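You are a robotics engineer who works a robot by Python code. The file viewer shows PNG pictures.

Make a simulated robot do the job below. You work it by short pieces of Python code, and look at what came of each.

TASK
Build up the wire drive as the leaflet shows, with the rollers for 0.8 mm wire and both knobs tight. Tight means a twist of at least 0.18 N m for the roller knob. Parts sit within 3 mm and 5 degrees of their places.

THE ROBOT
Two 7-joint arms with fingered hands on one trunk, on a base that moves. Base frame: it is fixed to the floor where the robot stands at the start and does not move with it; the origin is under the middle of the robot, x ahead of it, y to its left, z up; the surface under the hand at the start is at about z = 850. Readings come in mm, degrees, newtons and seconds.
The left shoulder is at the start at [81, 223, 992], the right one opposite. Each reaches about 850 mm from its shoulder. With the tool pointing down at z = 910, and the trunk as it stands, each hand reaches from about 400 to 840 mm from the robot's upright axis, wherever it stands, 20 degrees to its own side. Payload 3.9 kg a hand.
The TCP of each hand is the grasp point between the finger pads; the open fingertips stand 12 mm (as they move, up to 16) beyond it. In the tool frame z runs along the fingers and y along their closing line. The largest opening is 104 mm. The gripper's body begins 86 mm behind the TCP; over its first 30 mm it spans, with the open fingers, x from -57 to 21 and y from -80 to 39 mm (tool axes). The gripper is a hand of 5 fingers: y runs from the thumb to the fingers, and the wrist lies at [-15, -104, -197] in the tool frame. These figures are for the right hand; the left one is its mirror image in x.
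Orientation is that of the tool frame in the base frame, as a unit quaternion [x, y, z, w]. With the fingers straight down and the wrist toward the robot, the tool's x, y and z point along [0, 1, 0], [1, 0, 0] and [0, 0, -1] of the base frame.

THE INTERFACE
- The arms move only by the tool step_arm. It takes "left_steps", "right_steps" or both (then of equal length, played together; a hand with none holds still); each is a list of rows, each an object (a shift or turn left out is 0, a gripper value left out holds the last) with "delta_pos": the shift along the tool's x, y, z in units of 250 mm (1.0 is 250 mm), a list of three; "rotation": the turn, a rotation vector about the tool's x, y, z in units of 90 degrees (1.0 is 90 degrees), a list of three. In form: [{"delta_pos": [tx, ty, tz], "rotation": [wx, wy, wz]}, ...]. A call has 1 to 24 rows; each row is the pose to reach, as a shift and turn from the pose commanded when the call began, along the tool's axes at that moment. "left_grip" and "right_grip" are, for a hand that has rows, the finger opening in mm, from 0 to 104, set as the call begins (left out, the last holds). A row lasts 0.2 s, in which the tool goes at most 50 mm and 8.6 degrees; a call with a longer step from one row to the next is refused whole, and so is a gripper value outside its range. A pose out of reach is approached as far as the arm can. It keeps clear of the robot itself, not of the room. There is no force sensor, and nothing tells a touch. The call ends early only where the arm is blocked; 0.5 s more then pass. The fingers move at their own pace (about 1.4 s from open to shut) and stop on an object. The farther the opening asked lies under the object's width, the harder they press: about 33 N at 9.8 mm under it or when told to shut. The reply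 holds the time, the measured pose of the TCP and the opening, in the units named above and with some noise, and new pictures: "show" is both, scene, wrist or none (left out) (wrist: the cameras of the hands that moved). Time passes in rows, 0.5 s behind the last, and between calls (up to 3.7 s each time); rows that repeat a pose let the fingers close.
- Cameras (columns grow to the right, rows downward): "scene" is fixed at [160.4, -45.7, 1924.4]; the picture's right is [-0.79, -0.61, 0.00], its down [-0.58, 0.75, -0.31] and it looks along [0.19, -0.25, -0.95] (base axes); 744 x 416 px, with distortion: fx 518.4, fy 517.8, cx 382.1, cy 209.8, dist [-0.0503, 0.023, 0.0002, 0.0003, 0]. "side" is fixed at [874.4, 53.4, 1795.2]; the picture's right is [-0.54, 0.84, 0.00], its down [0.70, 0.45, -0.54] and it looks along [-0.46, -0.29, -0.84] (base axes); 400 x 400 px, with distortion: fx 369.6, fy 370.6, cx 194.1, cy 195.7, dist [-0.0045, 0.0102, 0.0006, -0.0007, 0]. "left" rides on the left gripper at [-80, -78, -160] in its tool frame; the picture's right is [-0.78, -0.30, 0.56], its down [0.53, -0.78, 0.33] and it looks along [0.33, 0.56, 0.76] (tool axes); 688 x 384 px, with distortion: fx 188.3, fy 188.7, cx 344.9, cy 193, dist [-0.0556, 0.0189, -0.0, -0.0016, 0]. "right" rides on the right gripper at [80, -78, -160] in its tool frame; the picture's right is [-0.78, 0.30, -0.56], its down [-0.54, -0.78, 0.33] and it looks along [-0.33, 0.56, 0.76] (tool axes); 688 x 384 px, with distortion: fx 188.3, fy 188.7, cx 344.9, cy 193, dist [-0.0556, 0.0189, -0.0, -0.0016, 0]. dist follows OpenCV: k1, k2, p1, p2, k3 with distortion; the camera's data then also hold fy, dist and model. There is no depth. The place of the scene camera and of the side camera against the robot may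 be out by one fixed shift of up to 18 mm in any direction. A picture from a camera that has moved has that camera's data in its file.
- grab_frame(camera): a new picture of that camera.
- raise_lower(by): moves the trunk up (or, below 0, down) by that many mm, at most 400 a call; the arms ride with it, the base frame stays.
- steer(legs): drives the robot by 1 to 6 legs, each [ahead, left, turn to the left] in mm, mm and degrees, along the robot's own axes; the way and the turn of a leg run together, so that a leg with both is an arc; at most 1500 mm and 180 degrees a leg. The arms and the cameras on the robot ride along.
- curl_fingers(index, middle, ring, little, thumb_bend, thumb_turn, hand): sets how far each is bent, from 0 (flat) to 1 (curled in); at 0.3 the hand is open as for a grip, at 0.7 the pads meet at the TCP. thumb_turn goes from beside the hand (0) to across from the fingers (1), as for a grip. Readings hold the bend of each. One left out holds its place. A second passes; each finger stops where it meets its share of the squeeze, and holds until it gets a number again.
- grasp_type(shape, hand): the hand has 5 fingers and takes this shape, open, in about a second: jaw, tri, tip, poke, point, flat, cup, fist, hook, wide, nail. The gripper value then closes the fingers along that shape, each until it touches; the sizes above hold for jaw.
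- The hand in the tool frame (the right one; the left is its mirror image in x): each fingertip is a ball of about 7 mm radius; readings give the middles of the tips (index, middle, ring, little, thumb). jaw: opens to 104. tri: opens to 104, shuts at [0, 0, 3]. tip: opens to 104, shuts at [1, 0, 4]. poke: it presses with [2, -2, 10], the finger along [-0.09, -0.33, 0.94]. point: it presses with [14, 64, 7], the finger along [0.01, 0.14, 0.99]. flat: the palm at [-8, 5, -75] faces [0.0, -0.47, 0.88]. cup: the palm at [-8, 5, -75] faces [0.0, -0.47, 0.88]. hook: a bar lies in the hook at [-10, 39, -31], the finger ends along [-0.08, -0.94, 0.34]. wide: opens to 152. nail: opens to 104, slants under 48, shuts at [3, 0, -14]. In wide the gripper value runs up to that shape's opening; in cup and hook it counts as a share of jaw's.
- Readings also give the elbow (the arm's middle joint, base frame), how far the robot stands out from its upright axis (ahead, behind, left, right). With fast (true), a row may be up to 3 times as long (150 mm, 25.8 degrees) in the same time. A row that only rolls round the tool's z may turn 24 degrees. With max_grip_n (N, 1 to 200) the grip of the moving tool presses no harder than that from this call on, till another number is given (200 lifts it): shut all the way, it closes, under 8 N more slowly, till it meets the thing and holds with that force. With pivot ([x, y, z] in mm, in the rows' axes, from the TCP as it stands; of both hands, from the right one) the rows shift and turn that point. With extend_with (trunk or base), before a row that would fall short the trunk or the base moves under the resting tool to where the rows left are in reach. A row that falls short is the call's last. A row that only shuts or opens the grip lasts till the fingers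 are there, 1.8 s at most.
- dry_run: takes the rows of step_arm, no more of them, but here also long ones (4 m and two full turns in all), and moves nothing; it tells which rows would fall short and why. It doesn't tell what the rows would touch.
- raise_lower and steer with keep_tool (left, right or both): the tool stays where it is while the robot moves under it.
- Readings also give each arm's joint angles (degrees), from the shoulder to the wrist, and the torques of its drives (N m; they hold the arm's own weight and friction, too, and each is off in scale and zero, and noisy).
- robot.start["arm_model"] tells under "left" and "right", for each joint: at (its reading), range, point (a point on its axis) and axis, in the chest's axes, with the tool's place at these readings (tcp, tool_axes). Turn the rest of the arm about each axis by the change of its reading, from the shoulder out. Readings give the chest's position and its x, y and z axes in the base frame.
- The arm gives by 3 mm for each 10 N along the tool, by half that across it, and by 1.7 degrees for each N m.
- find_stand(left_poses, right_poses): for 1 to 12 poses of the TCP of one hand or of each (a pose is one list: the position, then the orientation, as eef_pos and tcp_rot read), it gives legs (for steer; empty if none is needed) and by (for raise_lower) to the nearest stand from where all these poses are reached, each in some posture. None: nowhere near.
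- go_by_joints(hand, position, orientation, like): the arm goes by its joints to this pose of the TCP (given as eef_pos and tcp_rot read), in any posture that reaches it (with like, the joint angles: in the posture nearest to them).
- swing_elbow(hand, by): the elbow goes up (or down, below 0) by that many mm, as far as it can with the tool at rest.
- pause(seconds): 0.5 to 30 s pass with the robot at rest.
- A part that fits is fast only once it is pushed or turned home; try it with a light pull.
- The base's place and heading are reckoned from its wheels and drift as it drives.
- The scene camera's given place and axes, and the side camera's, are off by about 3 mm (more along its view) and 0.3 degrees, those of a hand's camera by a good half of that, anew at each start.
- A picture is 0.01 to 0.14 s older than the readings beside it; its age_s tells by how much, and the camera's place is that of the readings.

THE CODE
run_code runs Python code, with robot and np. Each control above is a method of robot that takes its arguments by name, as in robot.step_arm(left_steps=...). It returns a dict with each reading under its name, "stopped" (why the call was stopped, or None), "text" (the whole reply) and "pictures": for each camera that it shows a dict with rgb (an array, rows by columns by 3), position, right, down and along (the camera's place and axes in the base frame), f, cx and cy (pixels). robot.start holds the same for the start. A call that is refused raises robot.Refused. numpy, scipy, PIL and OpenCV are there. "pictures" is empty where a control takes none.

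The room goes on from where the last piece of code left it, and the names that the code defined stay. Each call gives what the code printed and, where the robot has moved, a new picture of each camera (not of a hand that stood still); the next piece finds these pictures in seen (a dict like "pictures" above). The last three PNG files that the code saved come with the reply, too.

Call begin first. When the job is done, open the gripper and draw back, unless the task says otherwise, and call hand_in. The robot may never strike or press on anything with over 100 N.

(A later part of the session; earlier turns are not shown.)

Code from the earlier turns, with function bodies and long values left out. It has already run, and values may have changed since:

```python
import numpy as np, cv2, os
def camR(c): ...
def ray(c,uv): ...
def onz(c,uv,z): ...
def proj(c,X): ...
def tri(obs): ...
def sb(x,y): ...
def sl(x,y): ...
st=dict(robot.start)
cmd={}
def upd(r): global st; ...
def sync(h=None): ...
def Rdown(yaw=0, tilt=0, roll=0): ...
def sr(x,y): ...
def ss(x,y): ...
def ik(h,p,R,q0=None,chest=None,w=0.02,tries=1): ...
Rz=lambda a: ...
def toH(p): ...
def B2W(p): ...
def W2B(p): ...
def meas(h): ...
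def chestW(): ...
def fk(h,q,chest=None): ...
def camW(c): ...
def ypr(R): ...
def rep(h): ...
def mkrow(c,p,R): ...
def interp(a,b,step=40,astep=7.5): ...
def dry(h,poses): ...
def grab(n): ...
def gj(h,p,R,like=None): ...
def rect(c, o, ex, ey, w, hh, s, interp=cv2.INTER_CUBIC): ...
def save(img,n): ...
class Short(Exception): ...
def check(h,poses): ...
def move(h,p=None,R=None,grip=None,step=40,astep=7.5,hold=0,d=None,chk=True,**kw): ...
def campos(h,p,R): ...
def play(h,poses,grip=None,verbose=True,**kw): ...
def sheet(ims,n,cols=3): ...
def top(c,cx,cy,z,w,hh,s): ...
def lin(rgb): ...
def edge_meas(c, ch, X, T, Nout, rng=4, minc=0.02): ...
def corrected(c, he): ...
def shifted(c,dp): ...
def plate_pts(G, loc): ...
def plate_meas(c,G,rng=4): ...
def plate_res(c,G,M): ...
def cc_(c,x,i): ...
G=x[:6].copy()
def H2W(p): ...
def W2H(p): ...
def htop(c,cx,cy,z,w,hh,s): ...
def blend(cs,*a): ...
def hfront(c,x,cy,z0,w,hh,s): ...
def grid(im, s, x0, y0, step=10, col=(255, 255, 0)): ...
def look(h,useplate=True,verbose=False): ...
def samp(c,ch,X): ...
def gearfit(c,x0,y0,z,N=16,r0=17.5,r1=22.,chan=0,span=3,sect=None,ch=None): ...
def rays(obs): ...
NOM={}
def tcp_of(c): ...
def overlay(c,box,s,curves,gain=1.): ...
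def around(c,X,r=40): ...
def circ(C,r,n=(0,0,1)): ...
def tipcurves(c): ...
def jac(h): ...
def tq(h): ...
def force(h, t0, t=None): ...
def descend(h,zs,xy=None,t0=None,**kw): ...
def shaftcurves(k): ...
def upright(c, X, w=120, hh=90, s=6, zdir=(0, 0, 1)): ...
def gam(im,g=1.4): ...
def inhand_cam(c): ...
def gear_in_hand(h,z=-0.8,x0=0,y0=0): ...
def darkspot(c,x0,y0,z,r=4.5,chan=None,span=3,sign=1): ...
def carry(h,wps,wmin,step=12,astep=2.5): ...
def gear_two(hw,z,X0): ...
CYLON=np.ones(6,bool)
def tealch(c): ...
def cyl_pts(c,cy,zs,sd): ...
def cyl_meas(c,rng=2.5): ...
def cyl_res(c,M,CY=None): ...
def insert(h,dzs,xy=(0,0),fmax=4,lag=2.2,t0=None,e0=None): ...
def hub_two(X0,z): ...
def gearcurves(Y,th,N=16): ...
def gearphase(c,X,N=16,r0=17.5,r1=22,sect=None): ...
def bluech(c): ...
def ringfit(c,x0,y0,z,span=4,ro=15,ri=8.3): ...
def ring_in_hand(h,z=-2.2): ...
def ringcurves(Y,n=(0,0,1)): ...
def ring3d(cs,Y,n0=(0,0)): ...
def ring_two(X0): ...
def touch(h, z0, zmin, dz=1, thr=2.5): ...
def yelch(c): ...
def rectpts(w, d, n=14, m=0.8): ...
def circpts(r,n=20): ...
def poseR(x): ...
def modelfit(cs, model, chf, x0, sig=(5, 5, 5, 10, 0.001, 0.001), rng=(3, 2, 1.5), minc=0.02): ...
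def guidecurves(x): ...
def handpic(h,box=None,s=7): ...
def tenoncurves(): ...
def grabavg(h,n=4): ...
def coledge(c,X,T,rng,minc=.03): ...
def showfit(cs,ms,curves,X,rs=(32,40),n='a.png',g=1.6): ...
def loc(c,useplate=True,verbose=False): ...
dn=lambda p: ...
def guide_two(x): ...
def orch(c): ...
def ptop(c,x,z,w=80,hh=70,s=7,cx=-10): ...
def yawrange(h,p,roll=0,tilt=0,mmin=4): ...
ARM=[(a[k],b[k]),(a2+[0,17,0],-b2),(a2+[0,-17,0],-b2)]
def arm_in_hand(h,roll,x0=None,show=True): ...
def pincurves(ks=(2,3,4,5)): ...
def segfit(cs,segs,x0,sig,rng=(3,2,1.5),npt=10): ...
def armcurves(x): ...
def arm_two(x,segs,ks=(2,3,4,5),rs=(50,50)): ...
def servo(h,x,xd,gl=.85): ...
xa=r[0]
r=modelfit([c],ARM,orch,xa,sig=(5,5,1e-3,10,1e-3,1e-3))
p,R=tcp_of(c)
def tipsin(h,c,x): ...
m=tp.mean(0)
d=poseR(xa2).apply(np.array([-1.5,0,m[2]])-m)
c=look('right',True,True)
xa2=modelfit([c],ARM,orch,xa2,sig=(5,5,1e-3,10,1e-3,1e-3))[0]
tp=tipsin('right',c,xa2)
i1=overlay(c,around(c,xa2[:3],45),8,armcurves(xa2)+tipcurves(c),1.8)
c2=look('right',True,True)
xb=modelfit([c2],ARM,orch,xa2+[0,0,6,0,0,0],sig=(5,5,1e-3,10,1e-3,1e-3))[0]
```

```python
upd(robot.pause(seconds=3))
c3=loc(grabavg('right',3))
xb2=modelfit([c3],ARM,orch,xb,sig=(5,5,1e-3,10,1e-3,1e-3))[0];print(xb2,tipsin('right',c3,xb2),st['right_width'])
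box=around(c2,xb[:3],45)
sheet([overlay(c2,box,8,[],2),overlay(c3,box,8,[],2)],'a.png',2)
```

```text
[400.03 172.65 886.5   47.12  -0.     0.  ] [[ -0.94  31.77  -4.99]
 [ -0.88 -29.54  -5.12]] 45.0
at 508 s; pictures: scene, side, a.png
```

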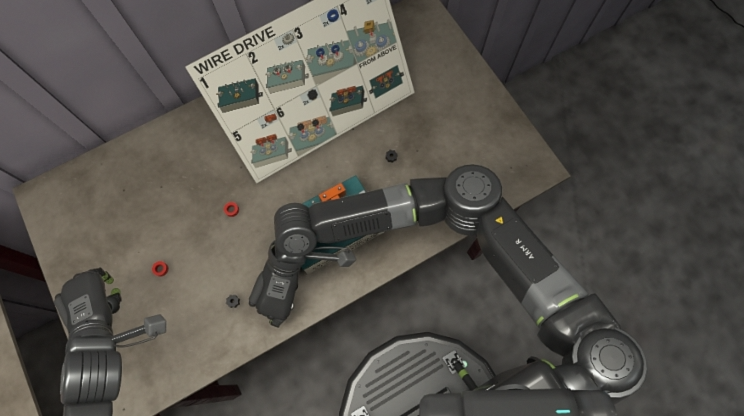

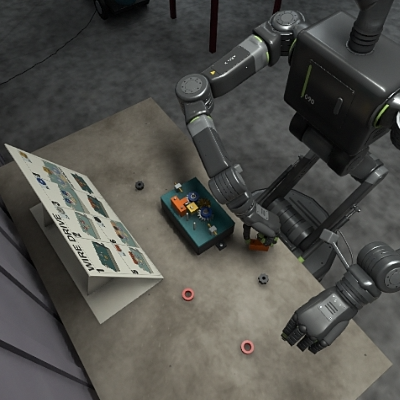

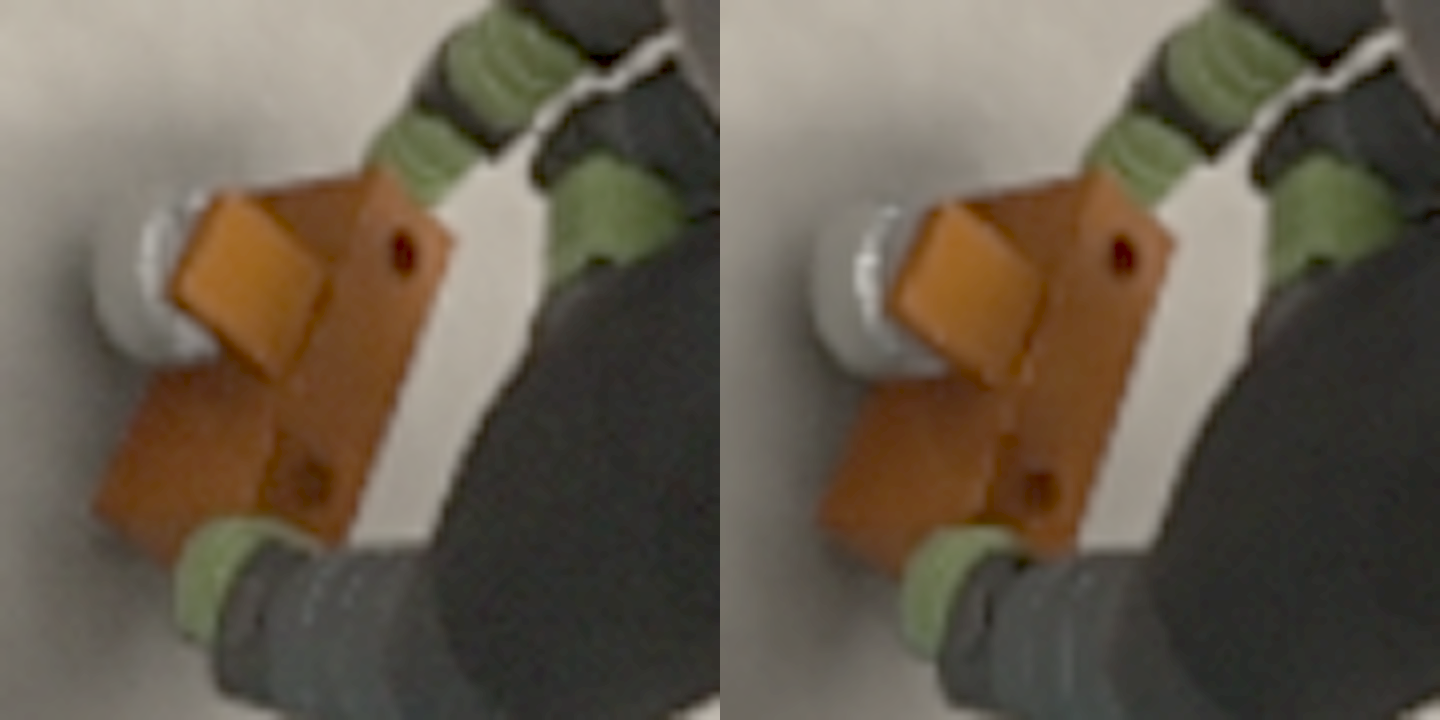

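```python
upd(robot.pause(seconds=3))
c4=loc(grabavg('right',3))
xb3=modelfit([c4],ARM,orch,xb2,sig=(5,5,1e-3,10,1e-3,1e-3))[0];print(xb3,tipsin('right',c4,xb3),st['right_width'])
move('right',d=(0,0,6),step=3,hold=2)
c5=loc(grabavg('right',3))
sheet([overlay(c3,box,6,[],2),overlay(c4,box,6,[],2),overlay(c5,box,6,[],2)],'a.png',3)
```

```text
[399.84 173.35 886.5   49.17  -0.     0.  ] [[ -0.35  30.6   -6.07]
 [ -1.56 -29.7   -4.9 ]] 45.1
right t 511.8 pos [396.38 170.39 891.1 ] ytr [138.12   0.53 -15.21] err [-0.98  1.34 -0.61] [0.5  0.24 0.05] w 45.3 q [ 80.   4. -86.  78. 108. -64. -76.] stop None
at 512 s; pictures: scene, right, side, a.png
```

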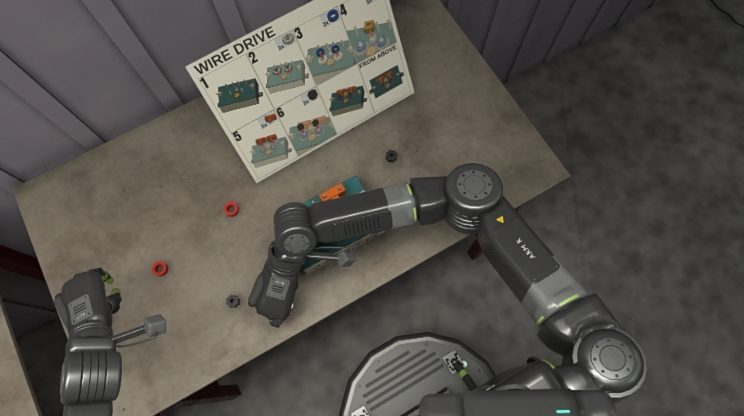

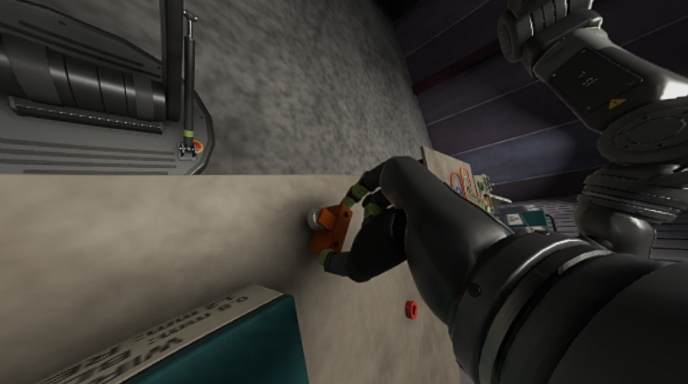

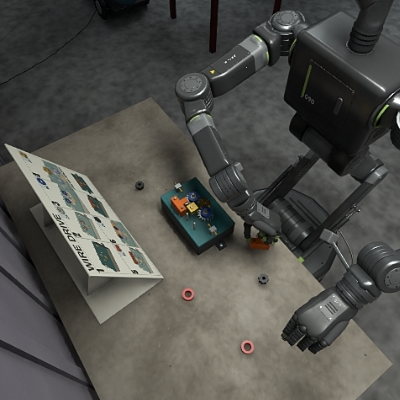

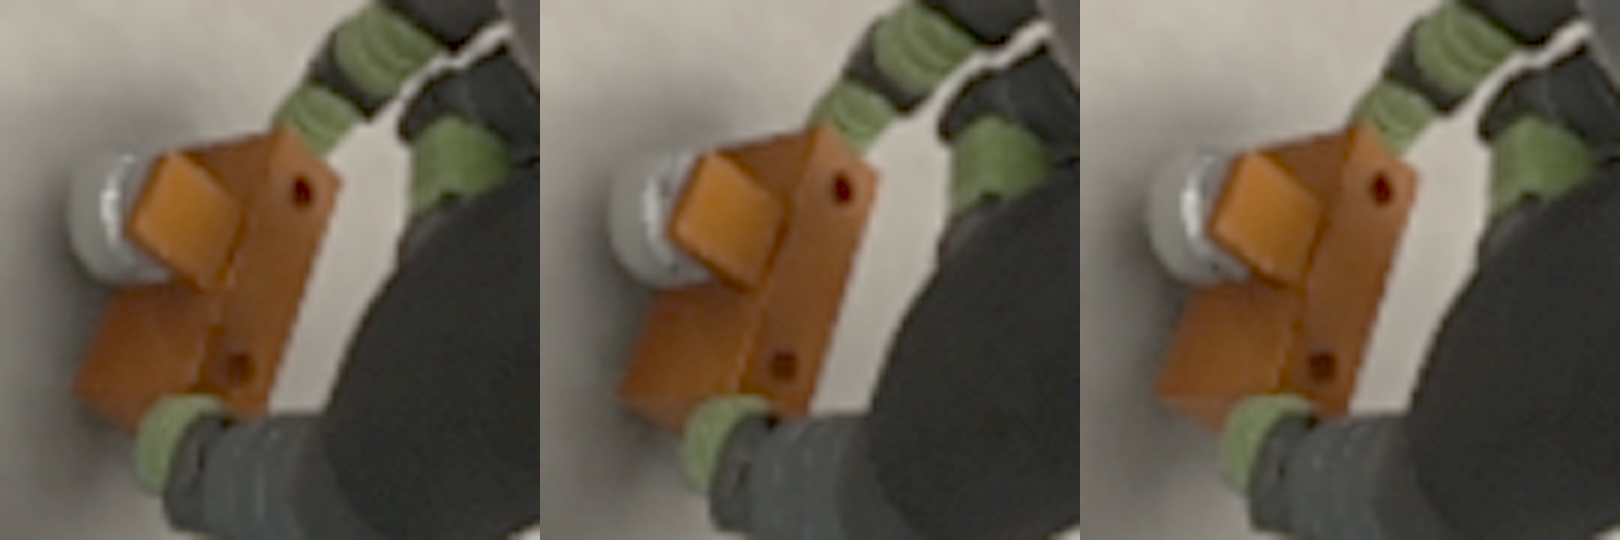

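```python
tg=H2W((41,30.15,0))
carry('right',[((398,170,985),Rdown(138.2,0,-15)),((470,120,985),Rdown(112,0,-15)),((tg[0]-2.5,tg[1],985),Rdown(90.5,0,-15))],40,step=10,astep=2.2)
upd(robot.grasp_type(shape='tri',hand='left'));move('left',grip=10,hold=1)
for pp_ in [(575,180,985),(590,175,985)]:
    print(pp_,np.array(pp_)+Rdown(-30,35).apply(NOM['left'][0]))
move('left',(560,260,1000),Rdown(-25,33))
move('left',(585,180,985),Rdown(-30,35),step=20)
cs=[loc(grabavg('right',2),True,True),loc(grabavg('left',2),True,True)]
p,R=tcp_of(cs[0]);x=np.r_[p+[2.5,0,1],G[3],0,0]
showfit(cs,[None,None],pincurves((2,3))+armcurves(x),x[:3]-[0,0,25],(55,55))
```

```text
right t 514.2 pos [398.77 171.69 985.7 ] ytr [138.12   0.53 -15.21] err [0.77 1.69 0.7 ] [0.5  0.24 0.05] w 45.4 q [ 89.   3. -81.  79. 113. -69. -72.] stop None
right t 517.0 pos [470.9  122.05 984.4 ] ytr [111.78   0.41 -14.82] err [ 0.9   2.05 -0.6 ] [ 0.3   0.32 -0.11] w 45.4 q [ 91.  13. -84.  82. 105. -59. -51.] stop None
right t 519.8 pos [528.2   33.47 983.3 ] ytr [ 90.65   0.19 -15.05] err [-0.51  0.78 -1.7 ] [ 0.18 -0.05  0.2 ] w 45.4 q [ 95.  24. -88.  86.  99. -54. -35.] stop None
left t 523.0 pos [ 537.44  401.5  1020.8 ] ytr [ 0.2  20.32 -0.35] err [-2.56  1.5   0.8 ] [-0.35 -0.32  0.2 ] w 7.8 q [  72.   79.  -64.  110. -125.   49. -139.] stop None
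(575, 180, 985) [ 401.47  189.92 1068.87]
(590, 175, 985) [ 416.47  184.92 1068.87]
left t 524.5 pos [558.82 261.33 999.6 ] ytr [-24.82  33.13   0.1 ] err [-1.18  1.33 -0.4 ] [ 0.04 -0.16  0.18] w 8.9 q [  65.   70.  -65.  112. -132.   26. -145.] stop None
left t 525.8 pos [585.63 181.21 987.3 ] ytr [-30.03  35.26  -0.1 ] err [0.63 1.21 2.3 ] [-0.22 -0.18 -0.03] w 8.9 q [  64.   58.  -66.  108. -140.   26. -142.] stop None
loc right (94, 0, 3) [ 0.28 -1.41  0.73 -0.04 -0.    0.04] sd [0.24 0.27 0.17] pts [[0.03, -0.2], [-0.12, 0.02], [0.11, 0.12]] pinion 0.0
loc left (87, 18, 1) [ 0.06  0.41  0.05  0.2  -0.    0.04] sd [0.29 0.2  0.42] pts [[-0.19, -0.34]] pinion None
at 526 s; pictures: scene, right, left, side, a.png
```

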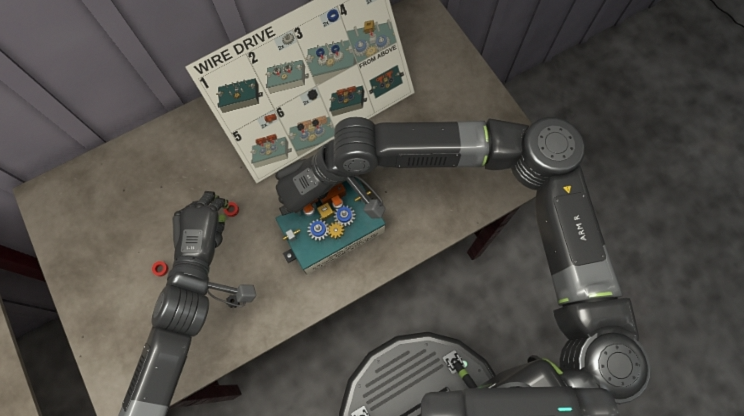

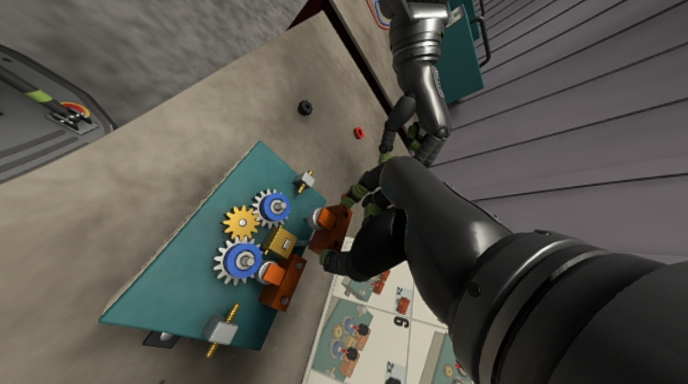

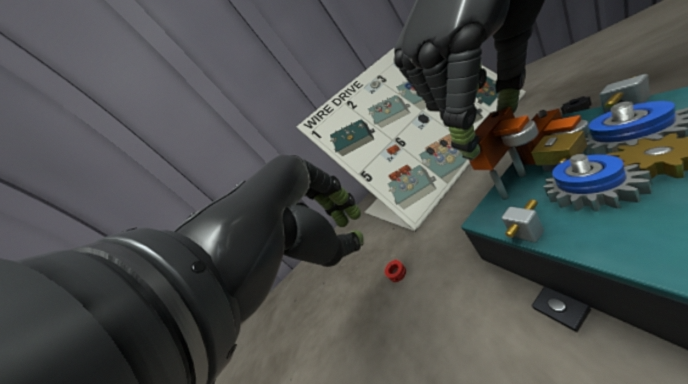

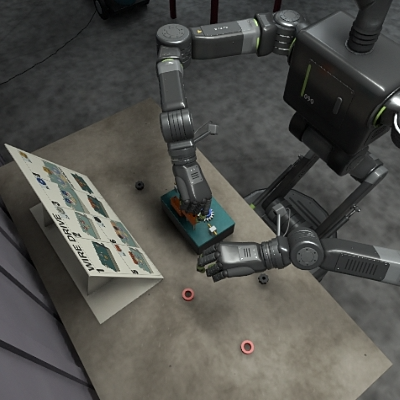

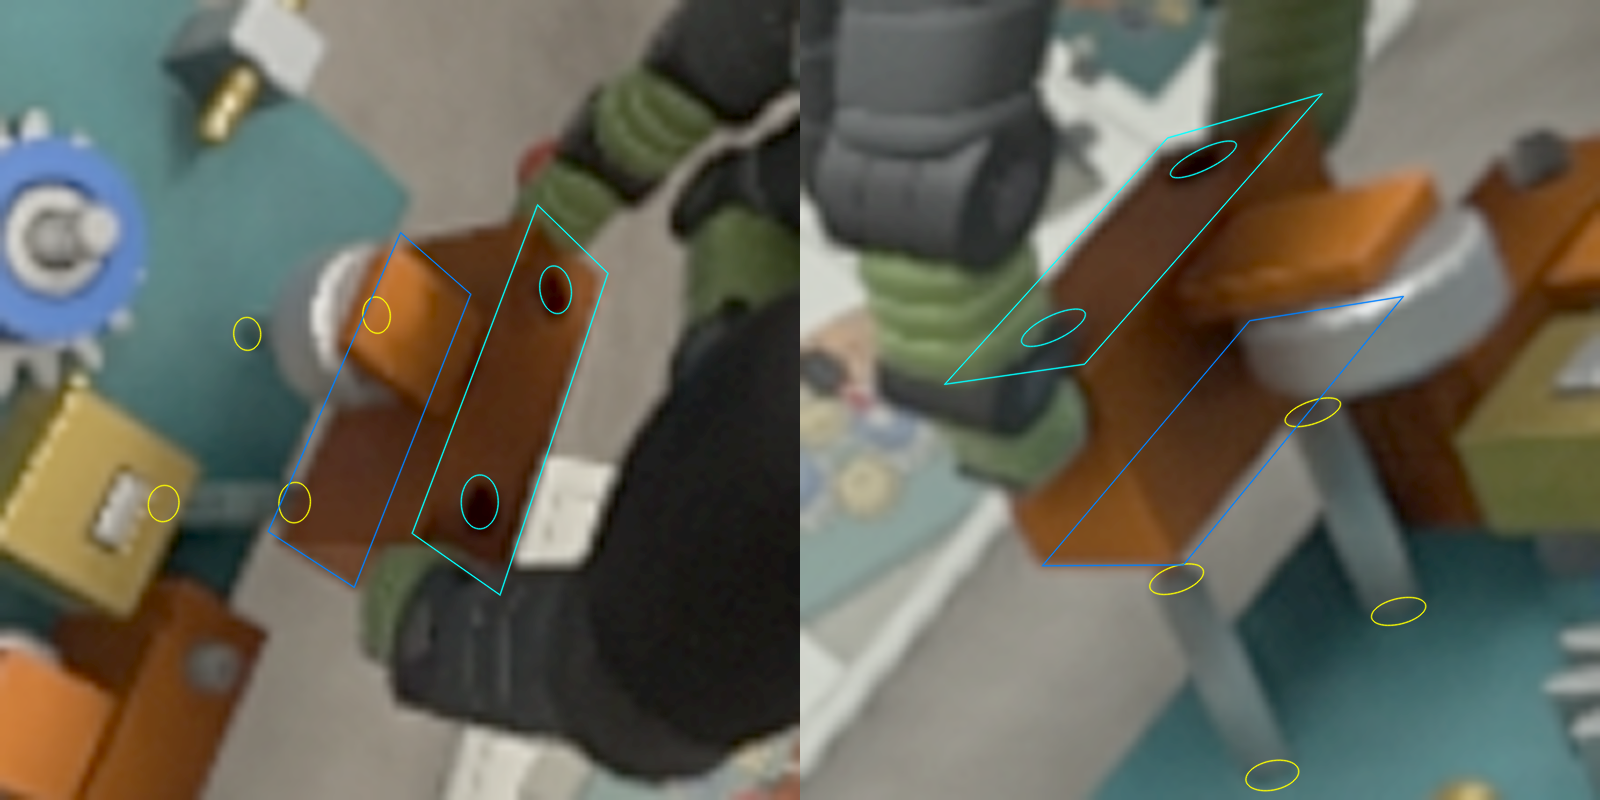

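```python
move('left',(595,155,985),Rdown(-30,35),step=12)
AH=29
asL=[[((9,26,0),(9,-18,0)),((-9,-26,-AH),(-9,-10,-AH)),((-9,26,0),(-9,26,-22)),((-9,-26,-AH),(-9,-26,-14)),('c',(0,17,0),3.5),('c',(0,-17,0),3.5)],
     [((9,-26,0),(9,0,0)),((-9,-26,0),(-9,-26,-10)),((-9,26,-AH),(9,26,-AH)),((-9,26,-AH),(-9,-2,-AH)),((9,26,-21),(9,26,-AH)),((-9,26,-15),(-9,26,-AH)),('c',(0,-17,0),3.5)]]
x=arm_two(x,asL,ks=(2,3),rs=(50,55))
```

```text
left t 526.9 pos [593.56 155.28 985.7 ] ytr [-30.03  35.26  -0.1 ] err [-1.44  0.28  0.7 ] [-0.22 -0.18 -0.03] w 8.9 q [  65.   53.  -65.  106. -143.   30. -141.] stop None
loc right (92, 0, 3) [ 0.31 -1.43  0.75 -0.03  0.    0.04] sd [0.24 0.27 0.17] pts [[0.01, -0.19], [-0.09, 0.02], [0.09, 0.1]] pinion -0.0
loc left (73, 16, 0) [-1.1   0.42 -1.23  0.21 -0.01 -0.03] sd [0.27 0.19 0.44] pts [] pinion None
segfit H [42.3  29.53 74.49] yaw 0.42 lean [-1.01  1.35] scale [-1.12 -0.46] [-0.36 -0.46] n [69, 67] med 0.18 sd [0.16 0.1  0.18 0.29 0.62 0.48]
holes, lower ends [42.68 45.84 45.1  42.93 11.85 45.91]
at 527 s; pictures: scene, left, side, a.png
```

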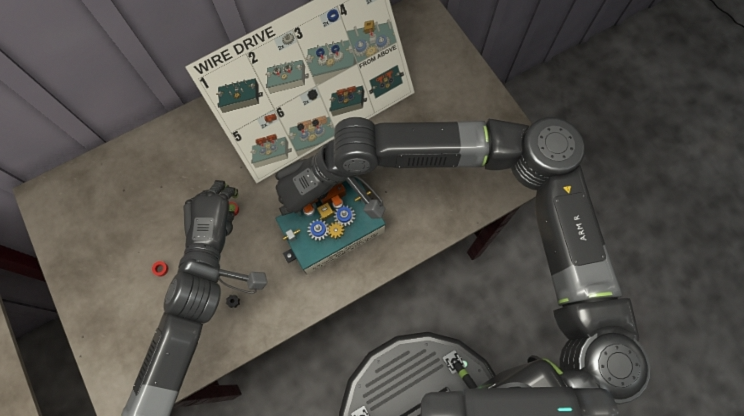

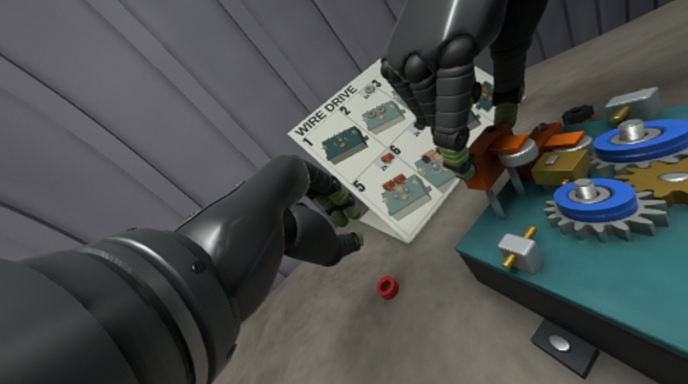

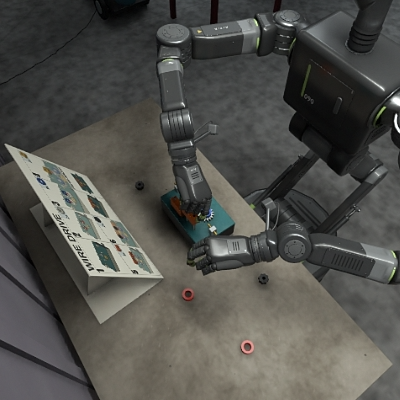

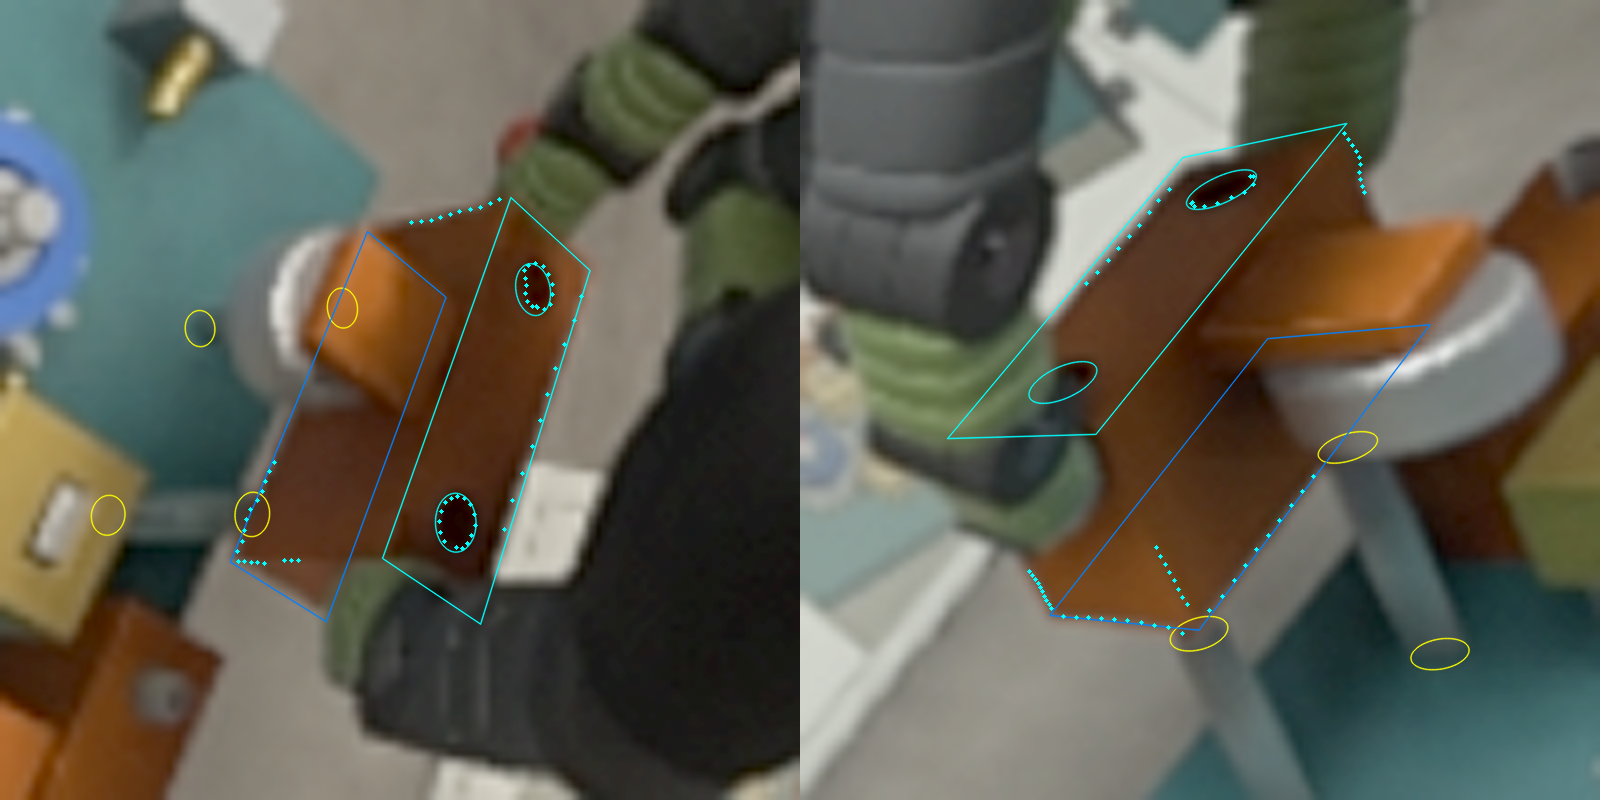

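```python
x=servo('right',x,np.r_[H2W((41,30.15,69)),G[3],0,0])
x=arm_two(x,asL,ks=(2,3),rs=(50,55))
```

```text
right t 527.8 pos [527.1   34.31 979.  ] ytr [ 89.92   1.51 -14.11] err [-0.35  1.04 -0.57] [0.31 0.04 0.22] w 45.2 q [ 93.  25. -88.  86.  99. -52. -35.] stop None
loc right (90, 0, 3) [-1.01 -0.98 -0.77 -0.04  0.01 -0.01] sd [0.24 0.26 0.16] pts [[-0.0, -0.24], [-0.11, 0.01], [0.08, 0.15]] pinion 0.1
loc left (72, 14, 0) [-1.06  0.35 -0.99  0.22 -0.01 -0.02] sd [0.27 0.19 0.43] pts [] pinion None
segfit H [41.84 31.2  67.88] yaw -1.1 lean [2.78 0.48] scale [-0.12 -3.73] [-0.19 -0.55] n [64, 68] med 0.21 sd [0.16 0.11 0.19 0.32 0.75 0.49]
holes, lower ends [40.76 47.97 38.77 40.11 13.98 39.07]
at 528 s; pictures: scene, right, side, a.png
```

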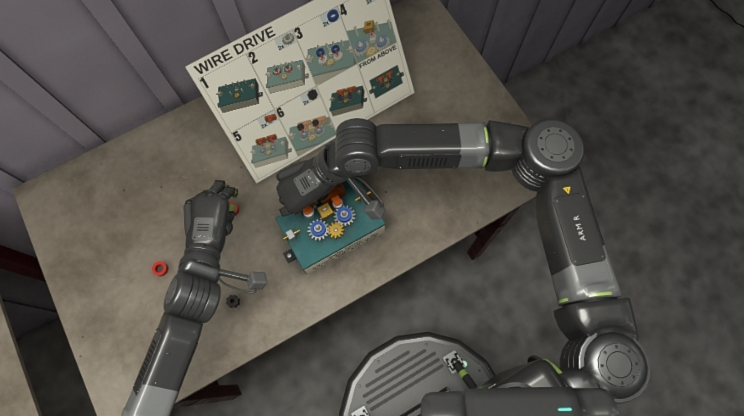

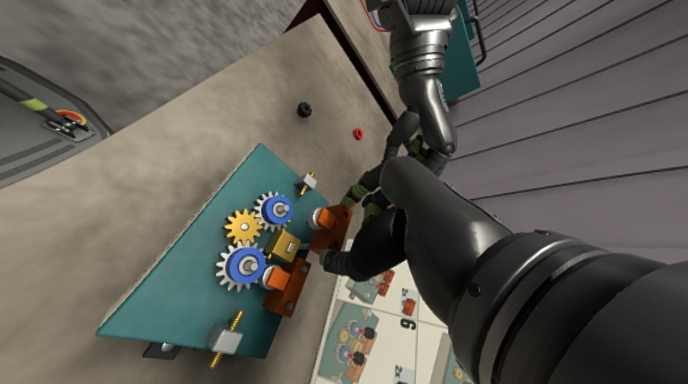

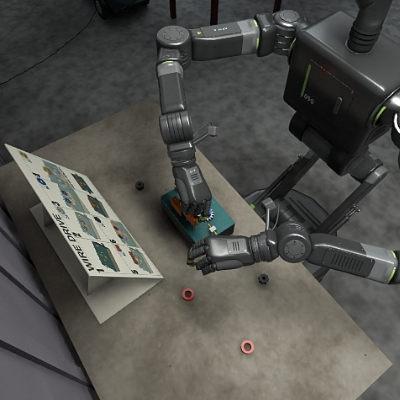

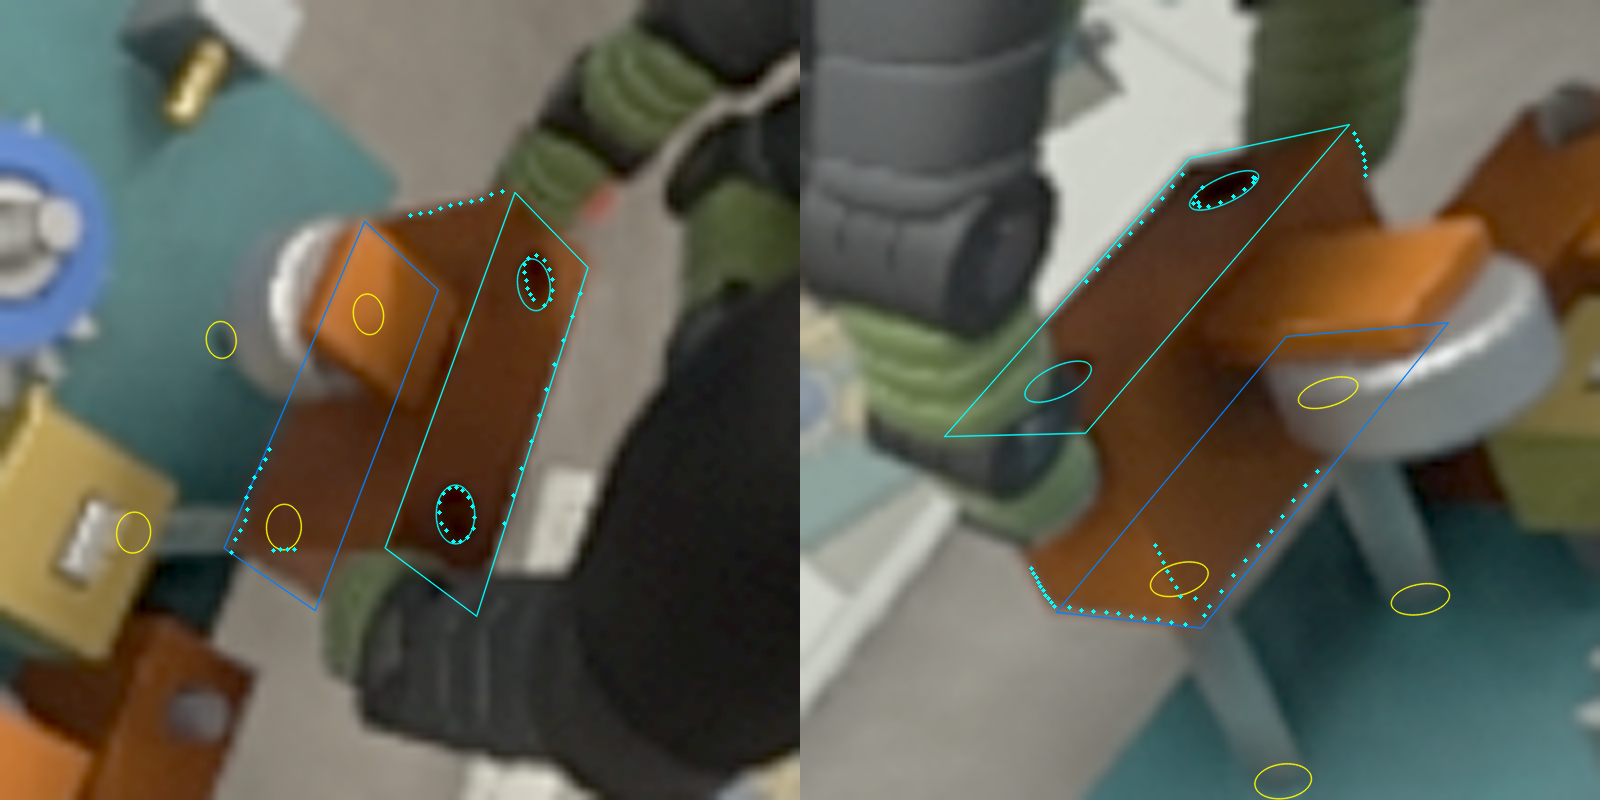

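```python
move('right',cmd['right'][0]+[0.0,-0.7,0],Rz(0.4)*cmd['right'][1],step=2,chk=False)
ok,t0,e0=insert('right',[1,1,1.5,1.5,1.5,1.5,2,2],fmax=3.5)
x[2]-=12
x=arm_two(x,asL,ks=(2,3),rs=(50,55))
```

```text
right t 528.4 pos [527.2   34.57 979.2 ] ytr [ 89.93   1.42 -14.24] err [-0.24  2.   -0.37] [ 0.22 -0.09 -0.19] w 45.3 q [ 93.  25. -88.  87.  99. -52. -35.] stop None
H z 70.4 err [1.06 1.99 0.33] F [0. 0. 0.] w 45.3
H z 69.4 err [1.53 1.11 0.73] F [-0.42 -0.5   0.55] w 45.3
H z 67.9 err [ 0.54 -0.17  0.13] F [ 0.85  1.21 -1.75] w 45.3
H z 66.4 err [-0.06  0.24 -0.67] F [ 0.48  1.23 -1.07] w 45.3
H z 64.9 err [-1.18  0.86 -0.37] F [ 0.76  0.26 -0.6 ] w 45.3
H z 63.4 err [ 0.24  0.57 -0.57] F [ 0.38  1.2  -1.03] w 45.3
H z 61.4 err [-0.58  0.46 -1.27] F [ 0.32  1.27 -1.05] w 45.3
H z 59.4 err [-0.05  1.   -0.27] F [ 0.37  0.49 -0.67] w 45.3
loc right (89, 0, 3) [ 0.51 -2.01 -0.44 -0.01  0.   -0.01] sd [0.22 0.22 0.15] pts [[0.04, -0.19], [-0.08, 0.1], [-0.0, 0.11]] pinion 0.2
loc left (70, 10, 0) [-1.14  0.37 -1.08  0.19 -0.01 -0.03] sd [0.28 0.2  0.45] pts [] pinion None
segfit H [40.78 29.92 56.65] yaw -0.3 lean [0.31 0.57] scale [-0.98 -0.16] [-0.53 -0.51] n [69, 73] med 0.25 sd [0.19 0.13 0.18 0.32 0.69 0.52]
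holes, lower ends [40.71 46.63 27.49 40.53 12.63 27.82]
at 533 s; pictures: scene, right, side, a.png
```

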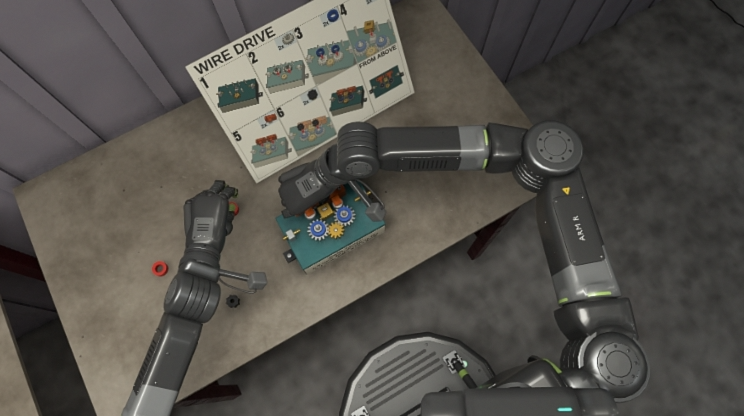

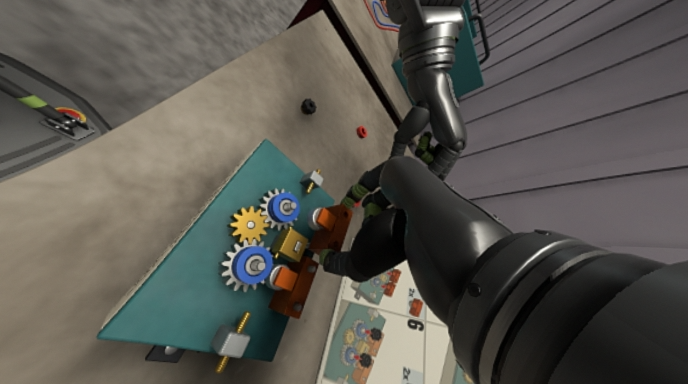

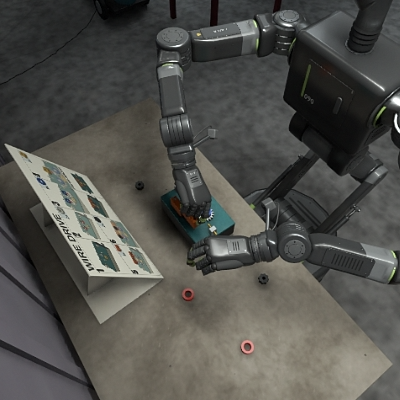

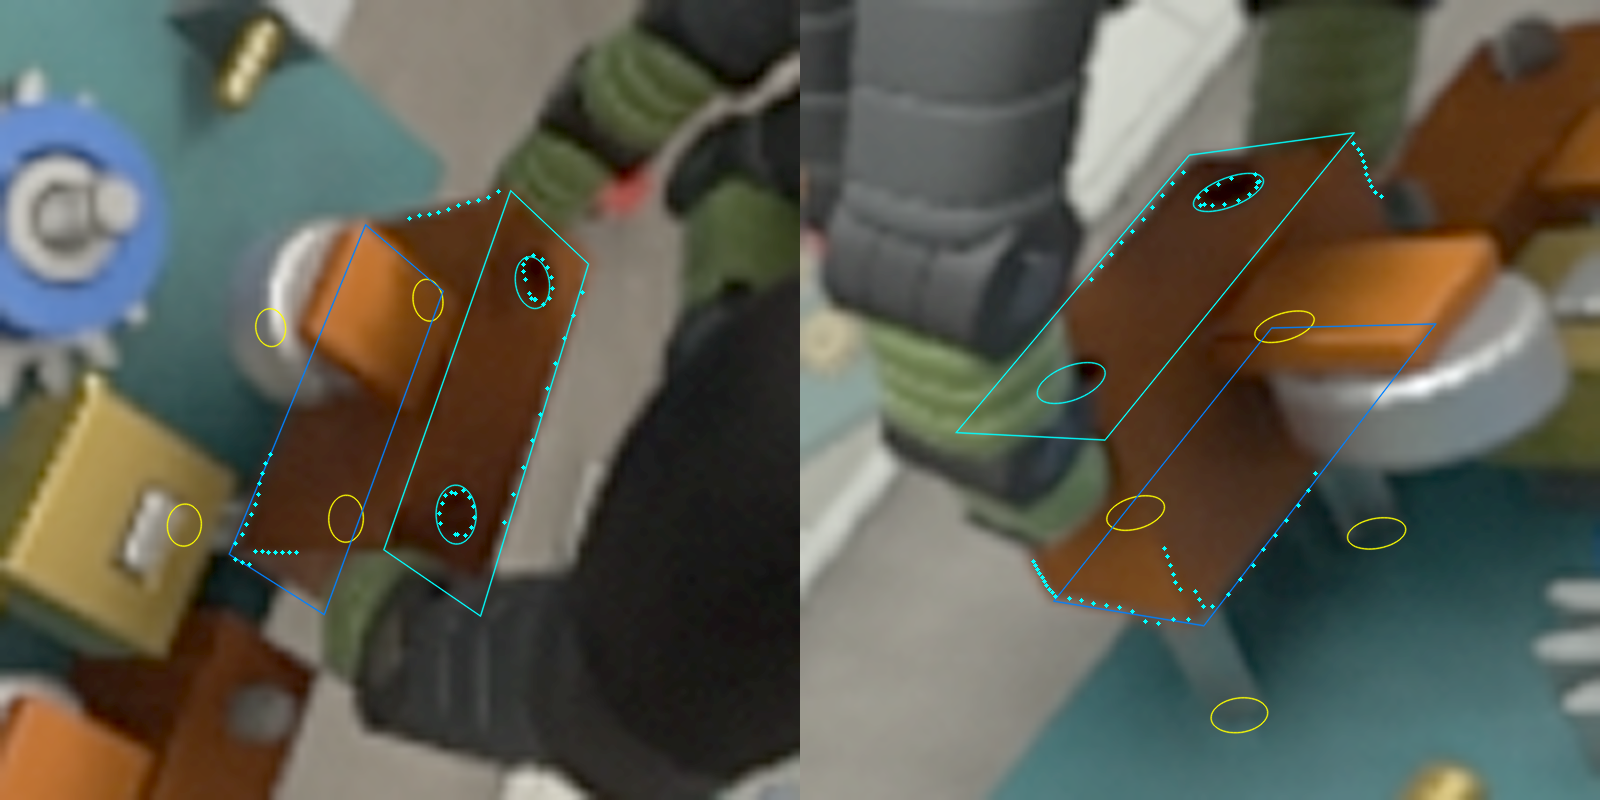

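```python
ok,t0,e0=insert('right',[2,2,2,1.5,1.5],fmax=3.5,t0=t0,e0=e0)
move('right',grip=54,hold=6)
cl=loc(grabavg('left',2),True,True)
move('right',d=(0,0,40),step=6)
x=np.r_[H2W((41,30.15,30.6)),G[3],0,0]
cs=[loc(grabavg('right',2),True,True),loc(grabavg('left',2),True,True)]
showfit(cs,[None,None],pincurves((2,3))+armcurves(x),x[:3]-[0,0,15],(45,55))
```

```text
H z 57.4 err [ 1.39  0.4  -0.47] F [ 1.1   1.2  -1.38] w 45.3
H z 55.4 err [-0.41 -0.23 -0.17] F [ 0.62  1.36 -2.31] w 45.3
H z 53.4 err [ 0.36  1.06 -0.67] F [ 0.36  1.6  -1.76] w 45.2
H z 51.9 err [-0.03  0.68 -0.67] F [ 0.    1.93 -1.86] w 45.2
H z 50.4 err [-0.32  0.35 -0.07] F [-0.41  1.87 -1.35] w 45.2
right t 537.7 pos [526.74  34.38 958.7 ] ytr [ 89.93   1.42 -14.24] err [-0.7   1.81  0.13] [ 0.22 -0.09 -0.19] w 54.3 q [ 91.  25. -88.  87.  97. -51. -36.] stop None
loc left (63, 10, 0) [-1.03  0.37 -1.23  0.17 -0.02 -0.04] sd [0.29 0.2  0.47] pts [] pinion None
right t 539.5 pos [527.29  33.31 998.2 ] ytr [ 89.93   1.42 -14.24] err [-0.16  0.74 -0.37] [ 0.22 -0.09 -0.19] w 54.3 q [ 94.  25. -86.  86.  99. -55. -35.] stop None
loc right (97, 0, 3) [ 0.68 -0.52 -0.57 -0.04 -0.02  0.01] sd [0.27 0.28 0.18] pts [[-0.02, -0.16], [-0.1, -0.05], [0.14, 0.16]] pinion 0.0
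loc left (67, 10, 0) [-0.99  0.29 -1.19  0.19 -0.01 -0.04] sd [0.28 0.19 0.47] pts [] pinion None
at 539 s; pictures: scene, right, side, a.png
```

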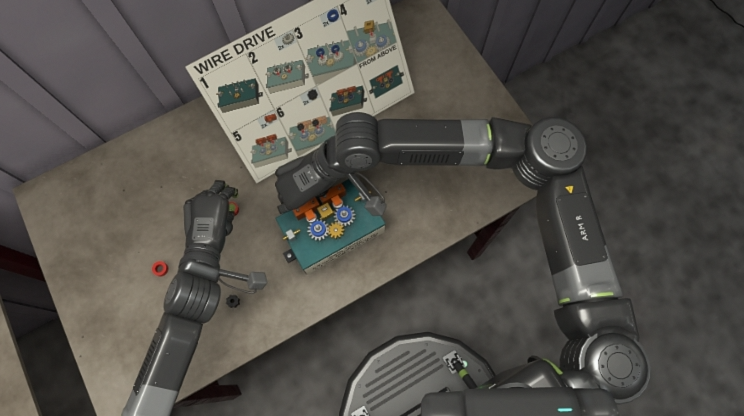

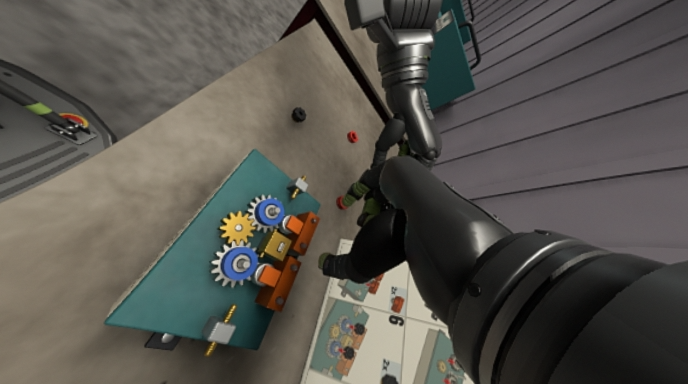

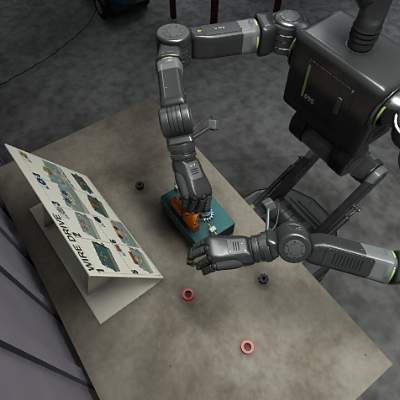

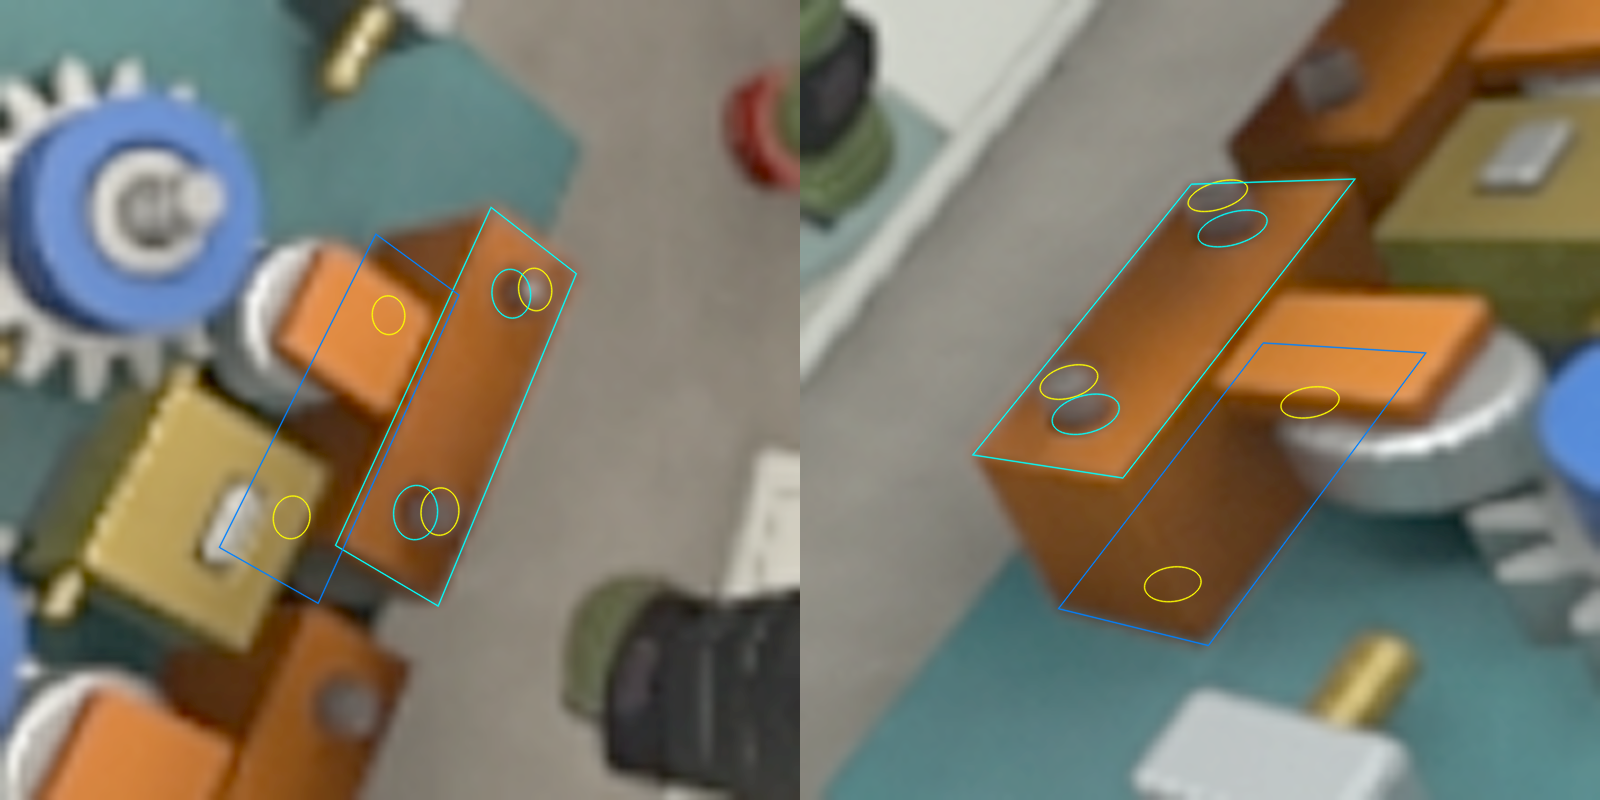

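```python
CYLON[2]=False;CYLON[3]=False
move('right',(530,-10,1020),Rdown(85,0,-12))
move('right',(560,-150,1000),Rdown(30,0,0))
upd(robot.grasp_type(shape='tri',hand='right'))
KV=[]
K0=np.array([570,-189.3,865.])
for p_,R_ in [((570,-192,915),Rdown(30,0,0)),((600,-230,905),Rdown(20,30,0)),((575,-200,900),Rdown(-10,0,0))]:
    move('right',p_,R_,grip=50,step=25)
    KV.append(loc(grabavg('right',4),True,True))
sheet([gam(upright(c,K0,50,50,10),2) for c in KV],'a.png',3)
```

```text
right t 540.3 pos [ 530.63  -11.47 1020.7 ] ytr [ 85.04   0.47 -12.17] err [ 0.63 -1.47  0.7 ] [ 0.45 -0.2   0.14] w 54.3 q [ 98.  30. -86.  88. 102. -58. -32.] stop None
right t 542.4 pos [ 559.85 -150.7   999.1 ] ytr [29.84 -0.05  0.41] err [-0.15 -0.7  -0.9 ] [ 0.33  0.25 -0.16] w 54.3 q [102.  46. -95.  96.  82. -56.  25.] stop None
right t 544.7 pos [ 569.86 -191.99  914.4 ] ytr [30.17 -0.05  0.41] err [-0.14  0.01 -0.6 ] [0.33 0.25 0.17] w 48.6 q [ 92.  50. -97.  93.  78. -46.  19.] stop None
loc right (82, 2, 0) [ 0.57 -1.   -0.5  -0.01 -0.01  0.  ] sd [0.25 0.22 0.24] pts [] pinion None
right t 547.0 pos [ 600.11 -228.32  902.7 ] ytr [19.91 29.99  0.47] err [ 0.11  1.68 -2.3 ] [ 0.44  0.17 -0.09] w 49.2 q [ 65.  60. -78. 101.  19. -24.  62.] stop None
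loc right (48, 0, 0) [ 0.41 -0.56 -0.13 -0.01 -0.01 -0.01] sd [0.65 0.63 0.52] pts [] pinion None
right t 548.8 pos [ 572.65 -197.98  898.9 ] ytr [-9.9  -0.03  0.41] err [-2.35  2.02 -1.1 ] [ 0.41 -0.04  0.1 ] w 49.2 q [ 80.  44. -83.  98.  46. -74.  70.] stop None
loc right (27, 0, 0) [ 0.3   0.    0.1   0.   -0.01 -0.02] sd [0.32 0.8  0.87] pts [] pinion None
at 549 s; pictures: scene, right, side, a.png
```

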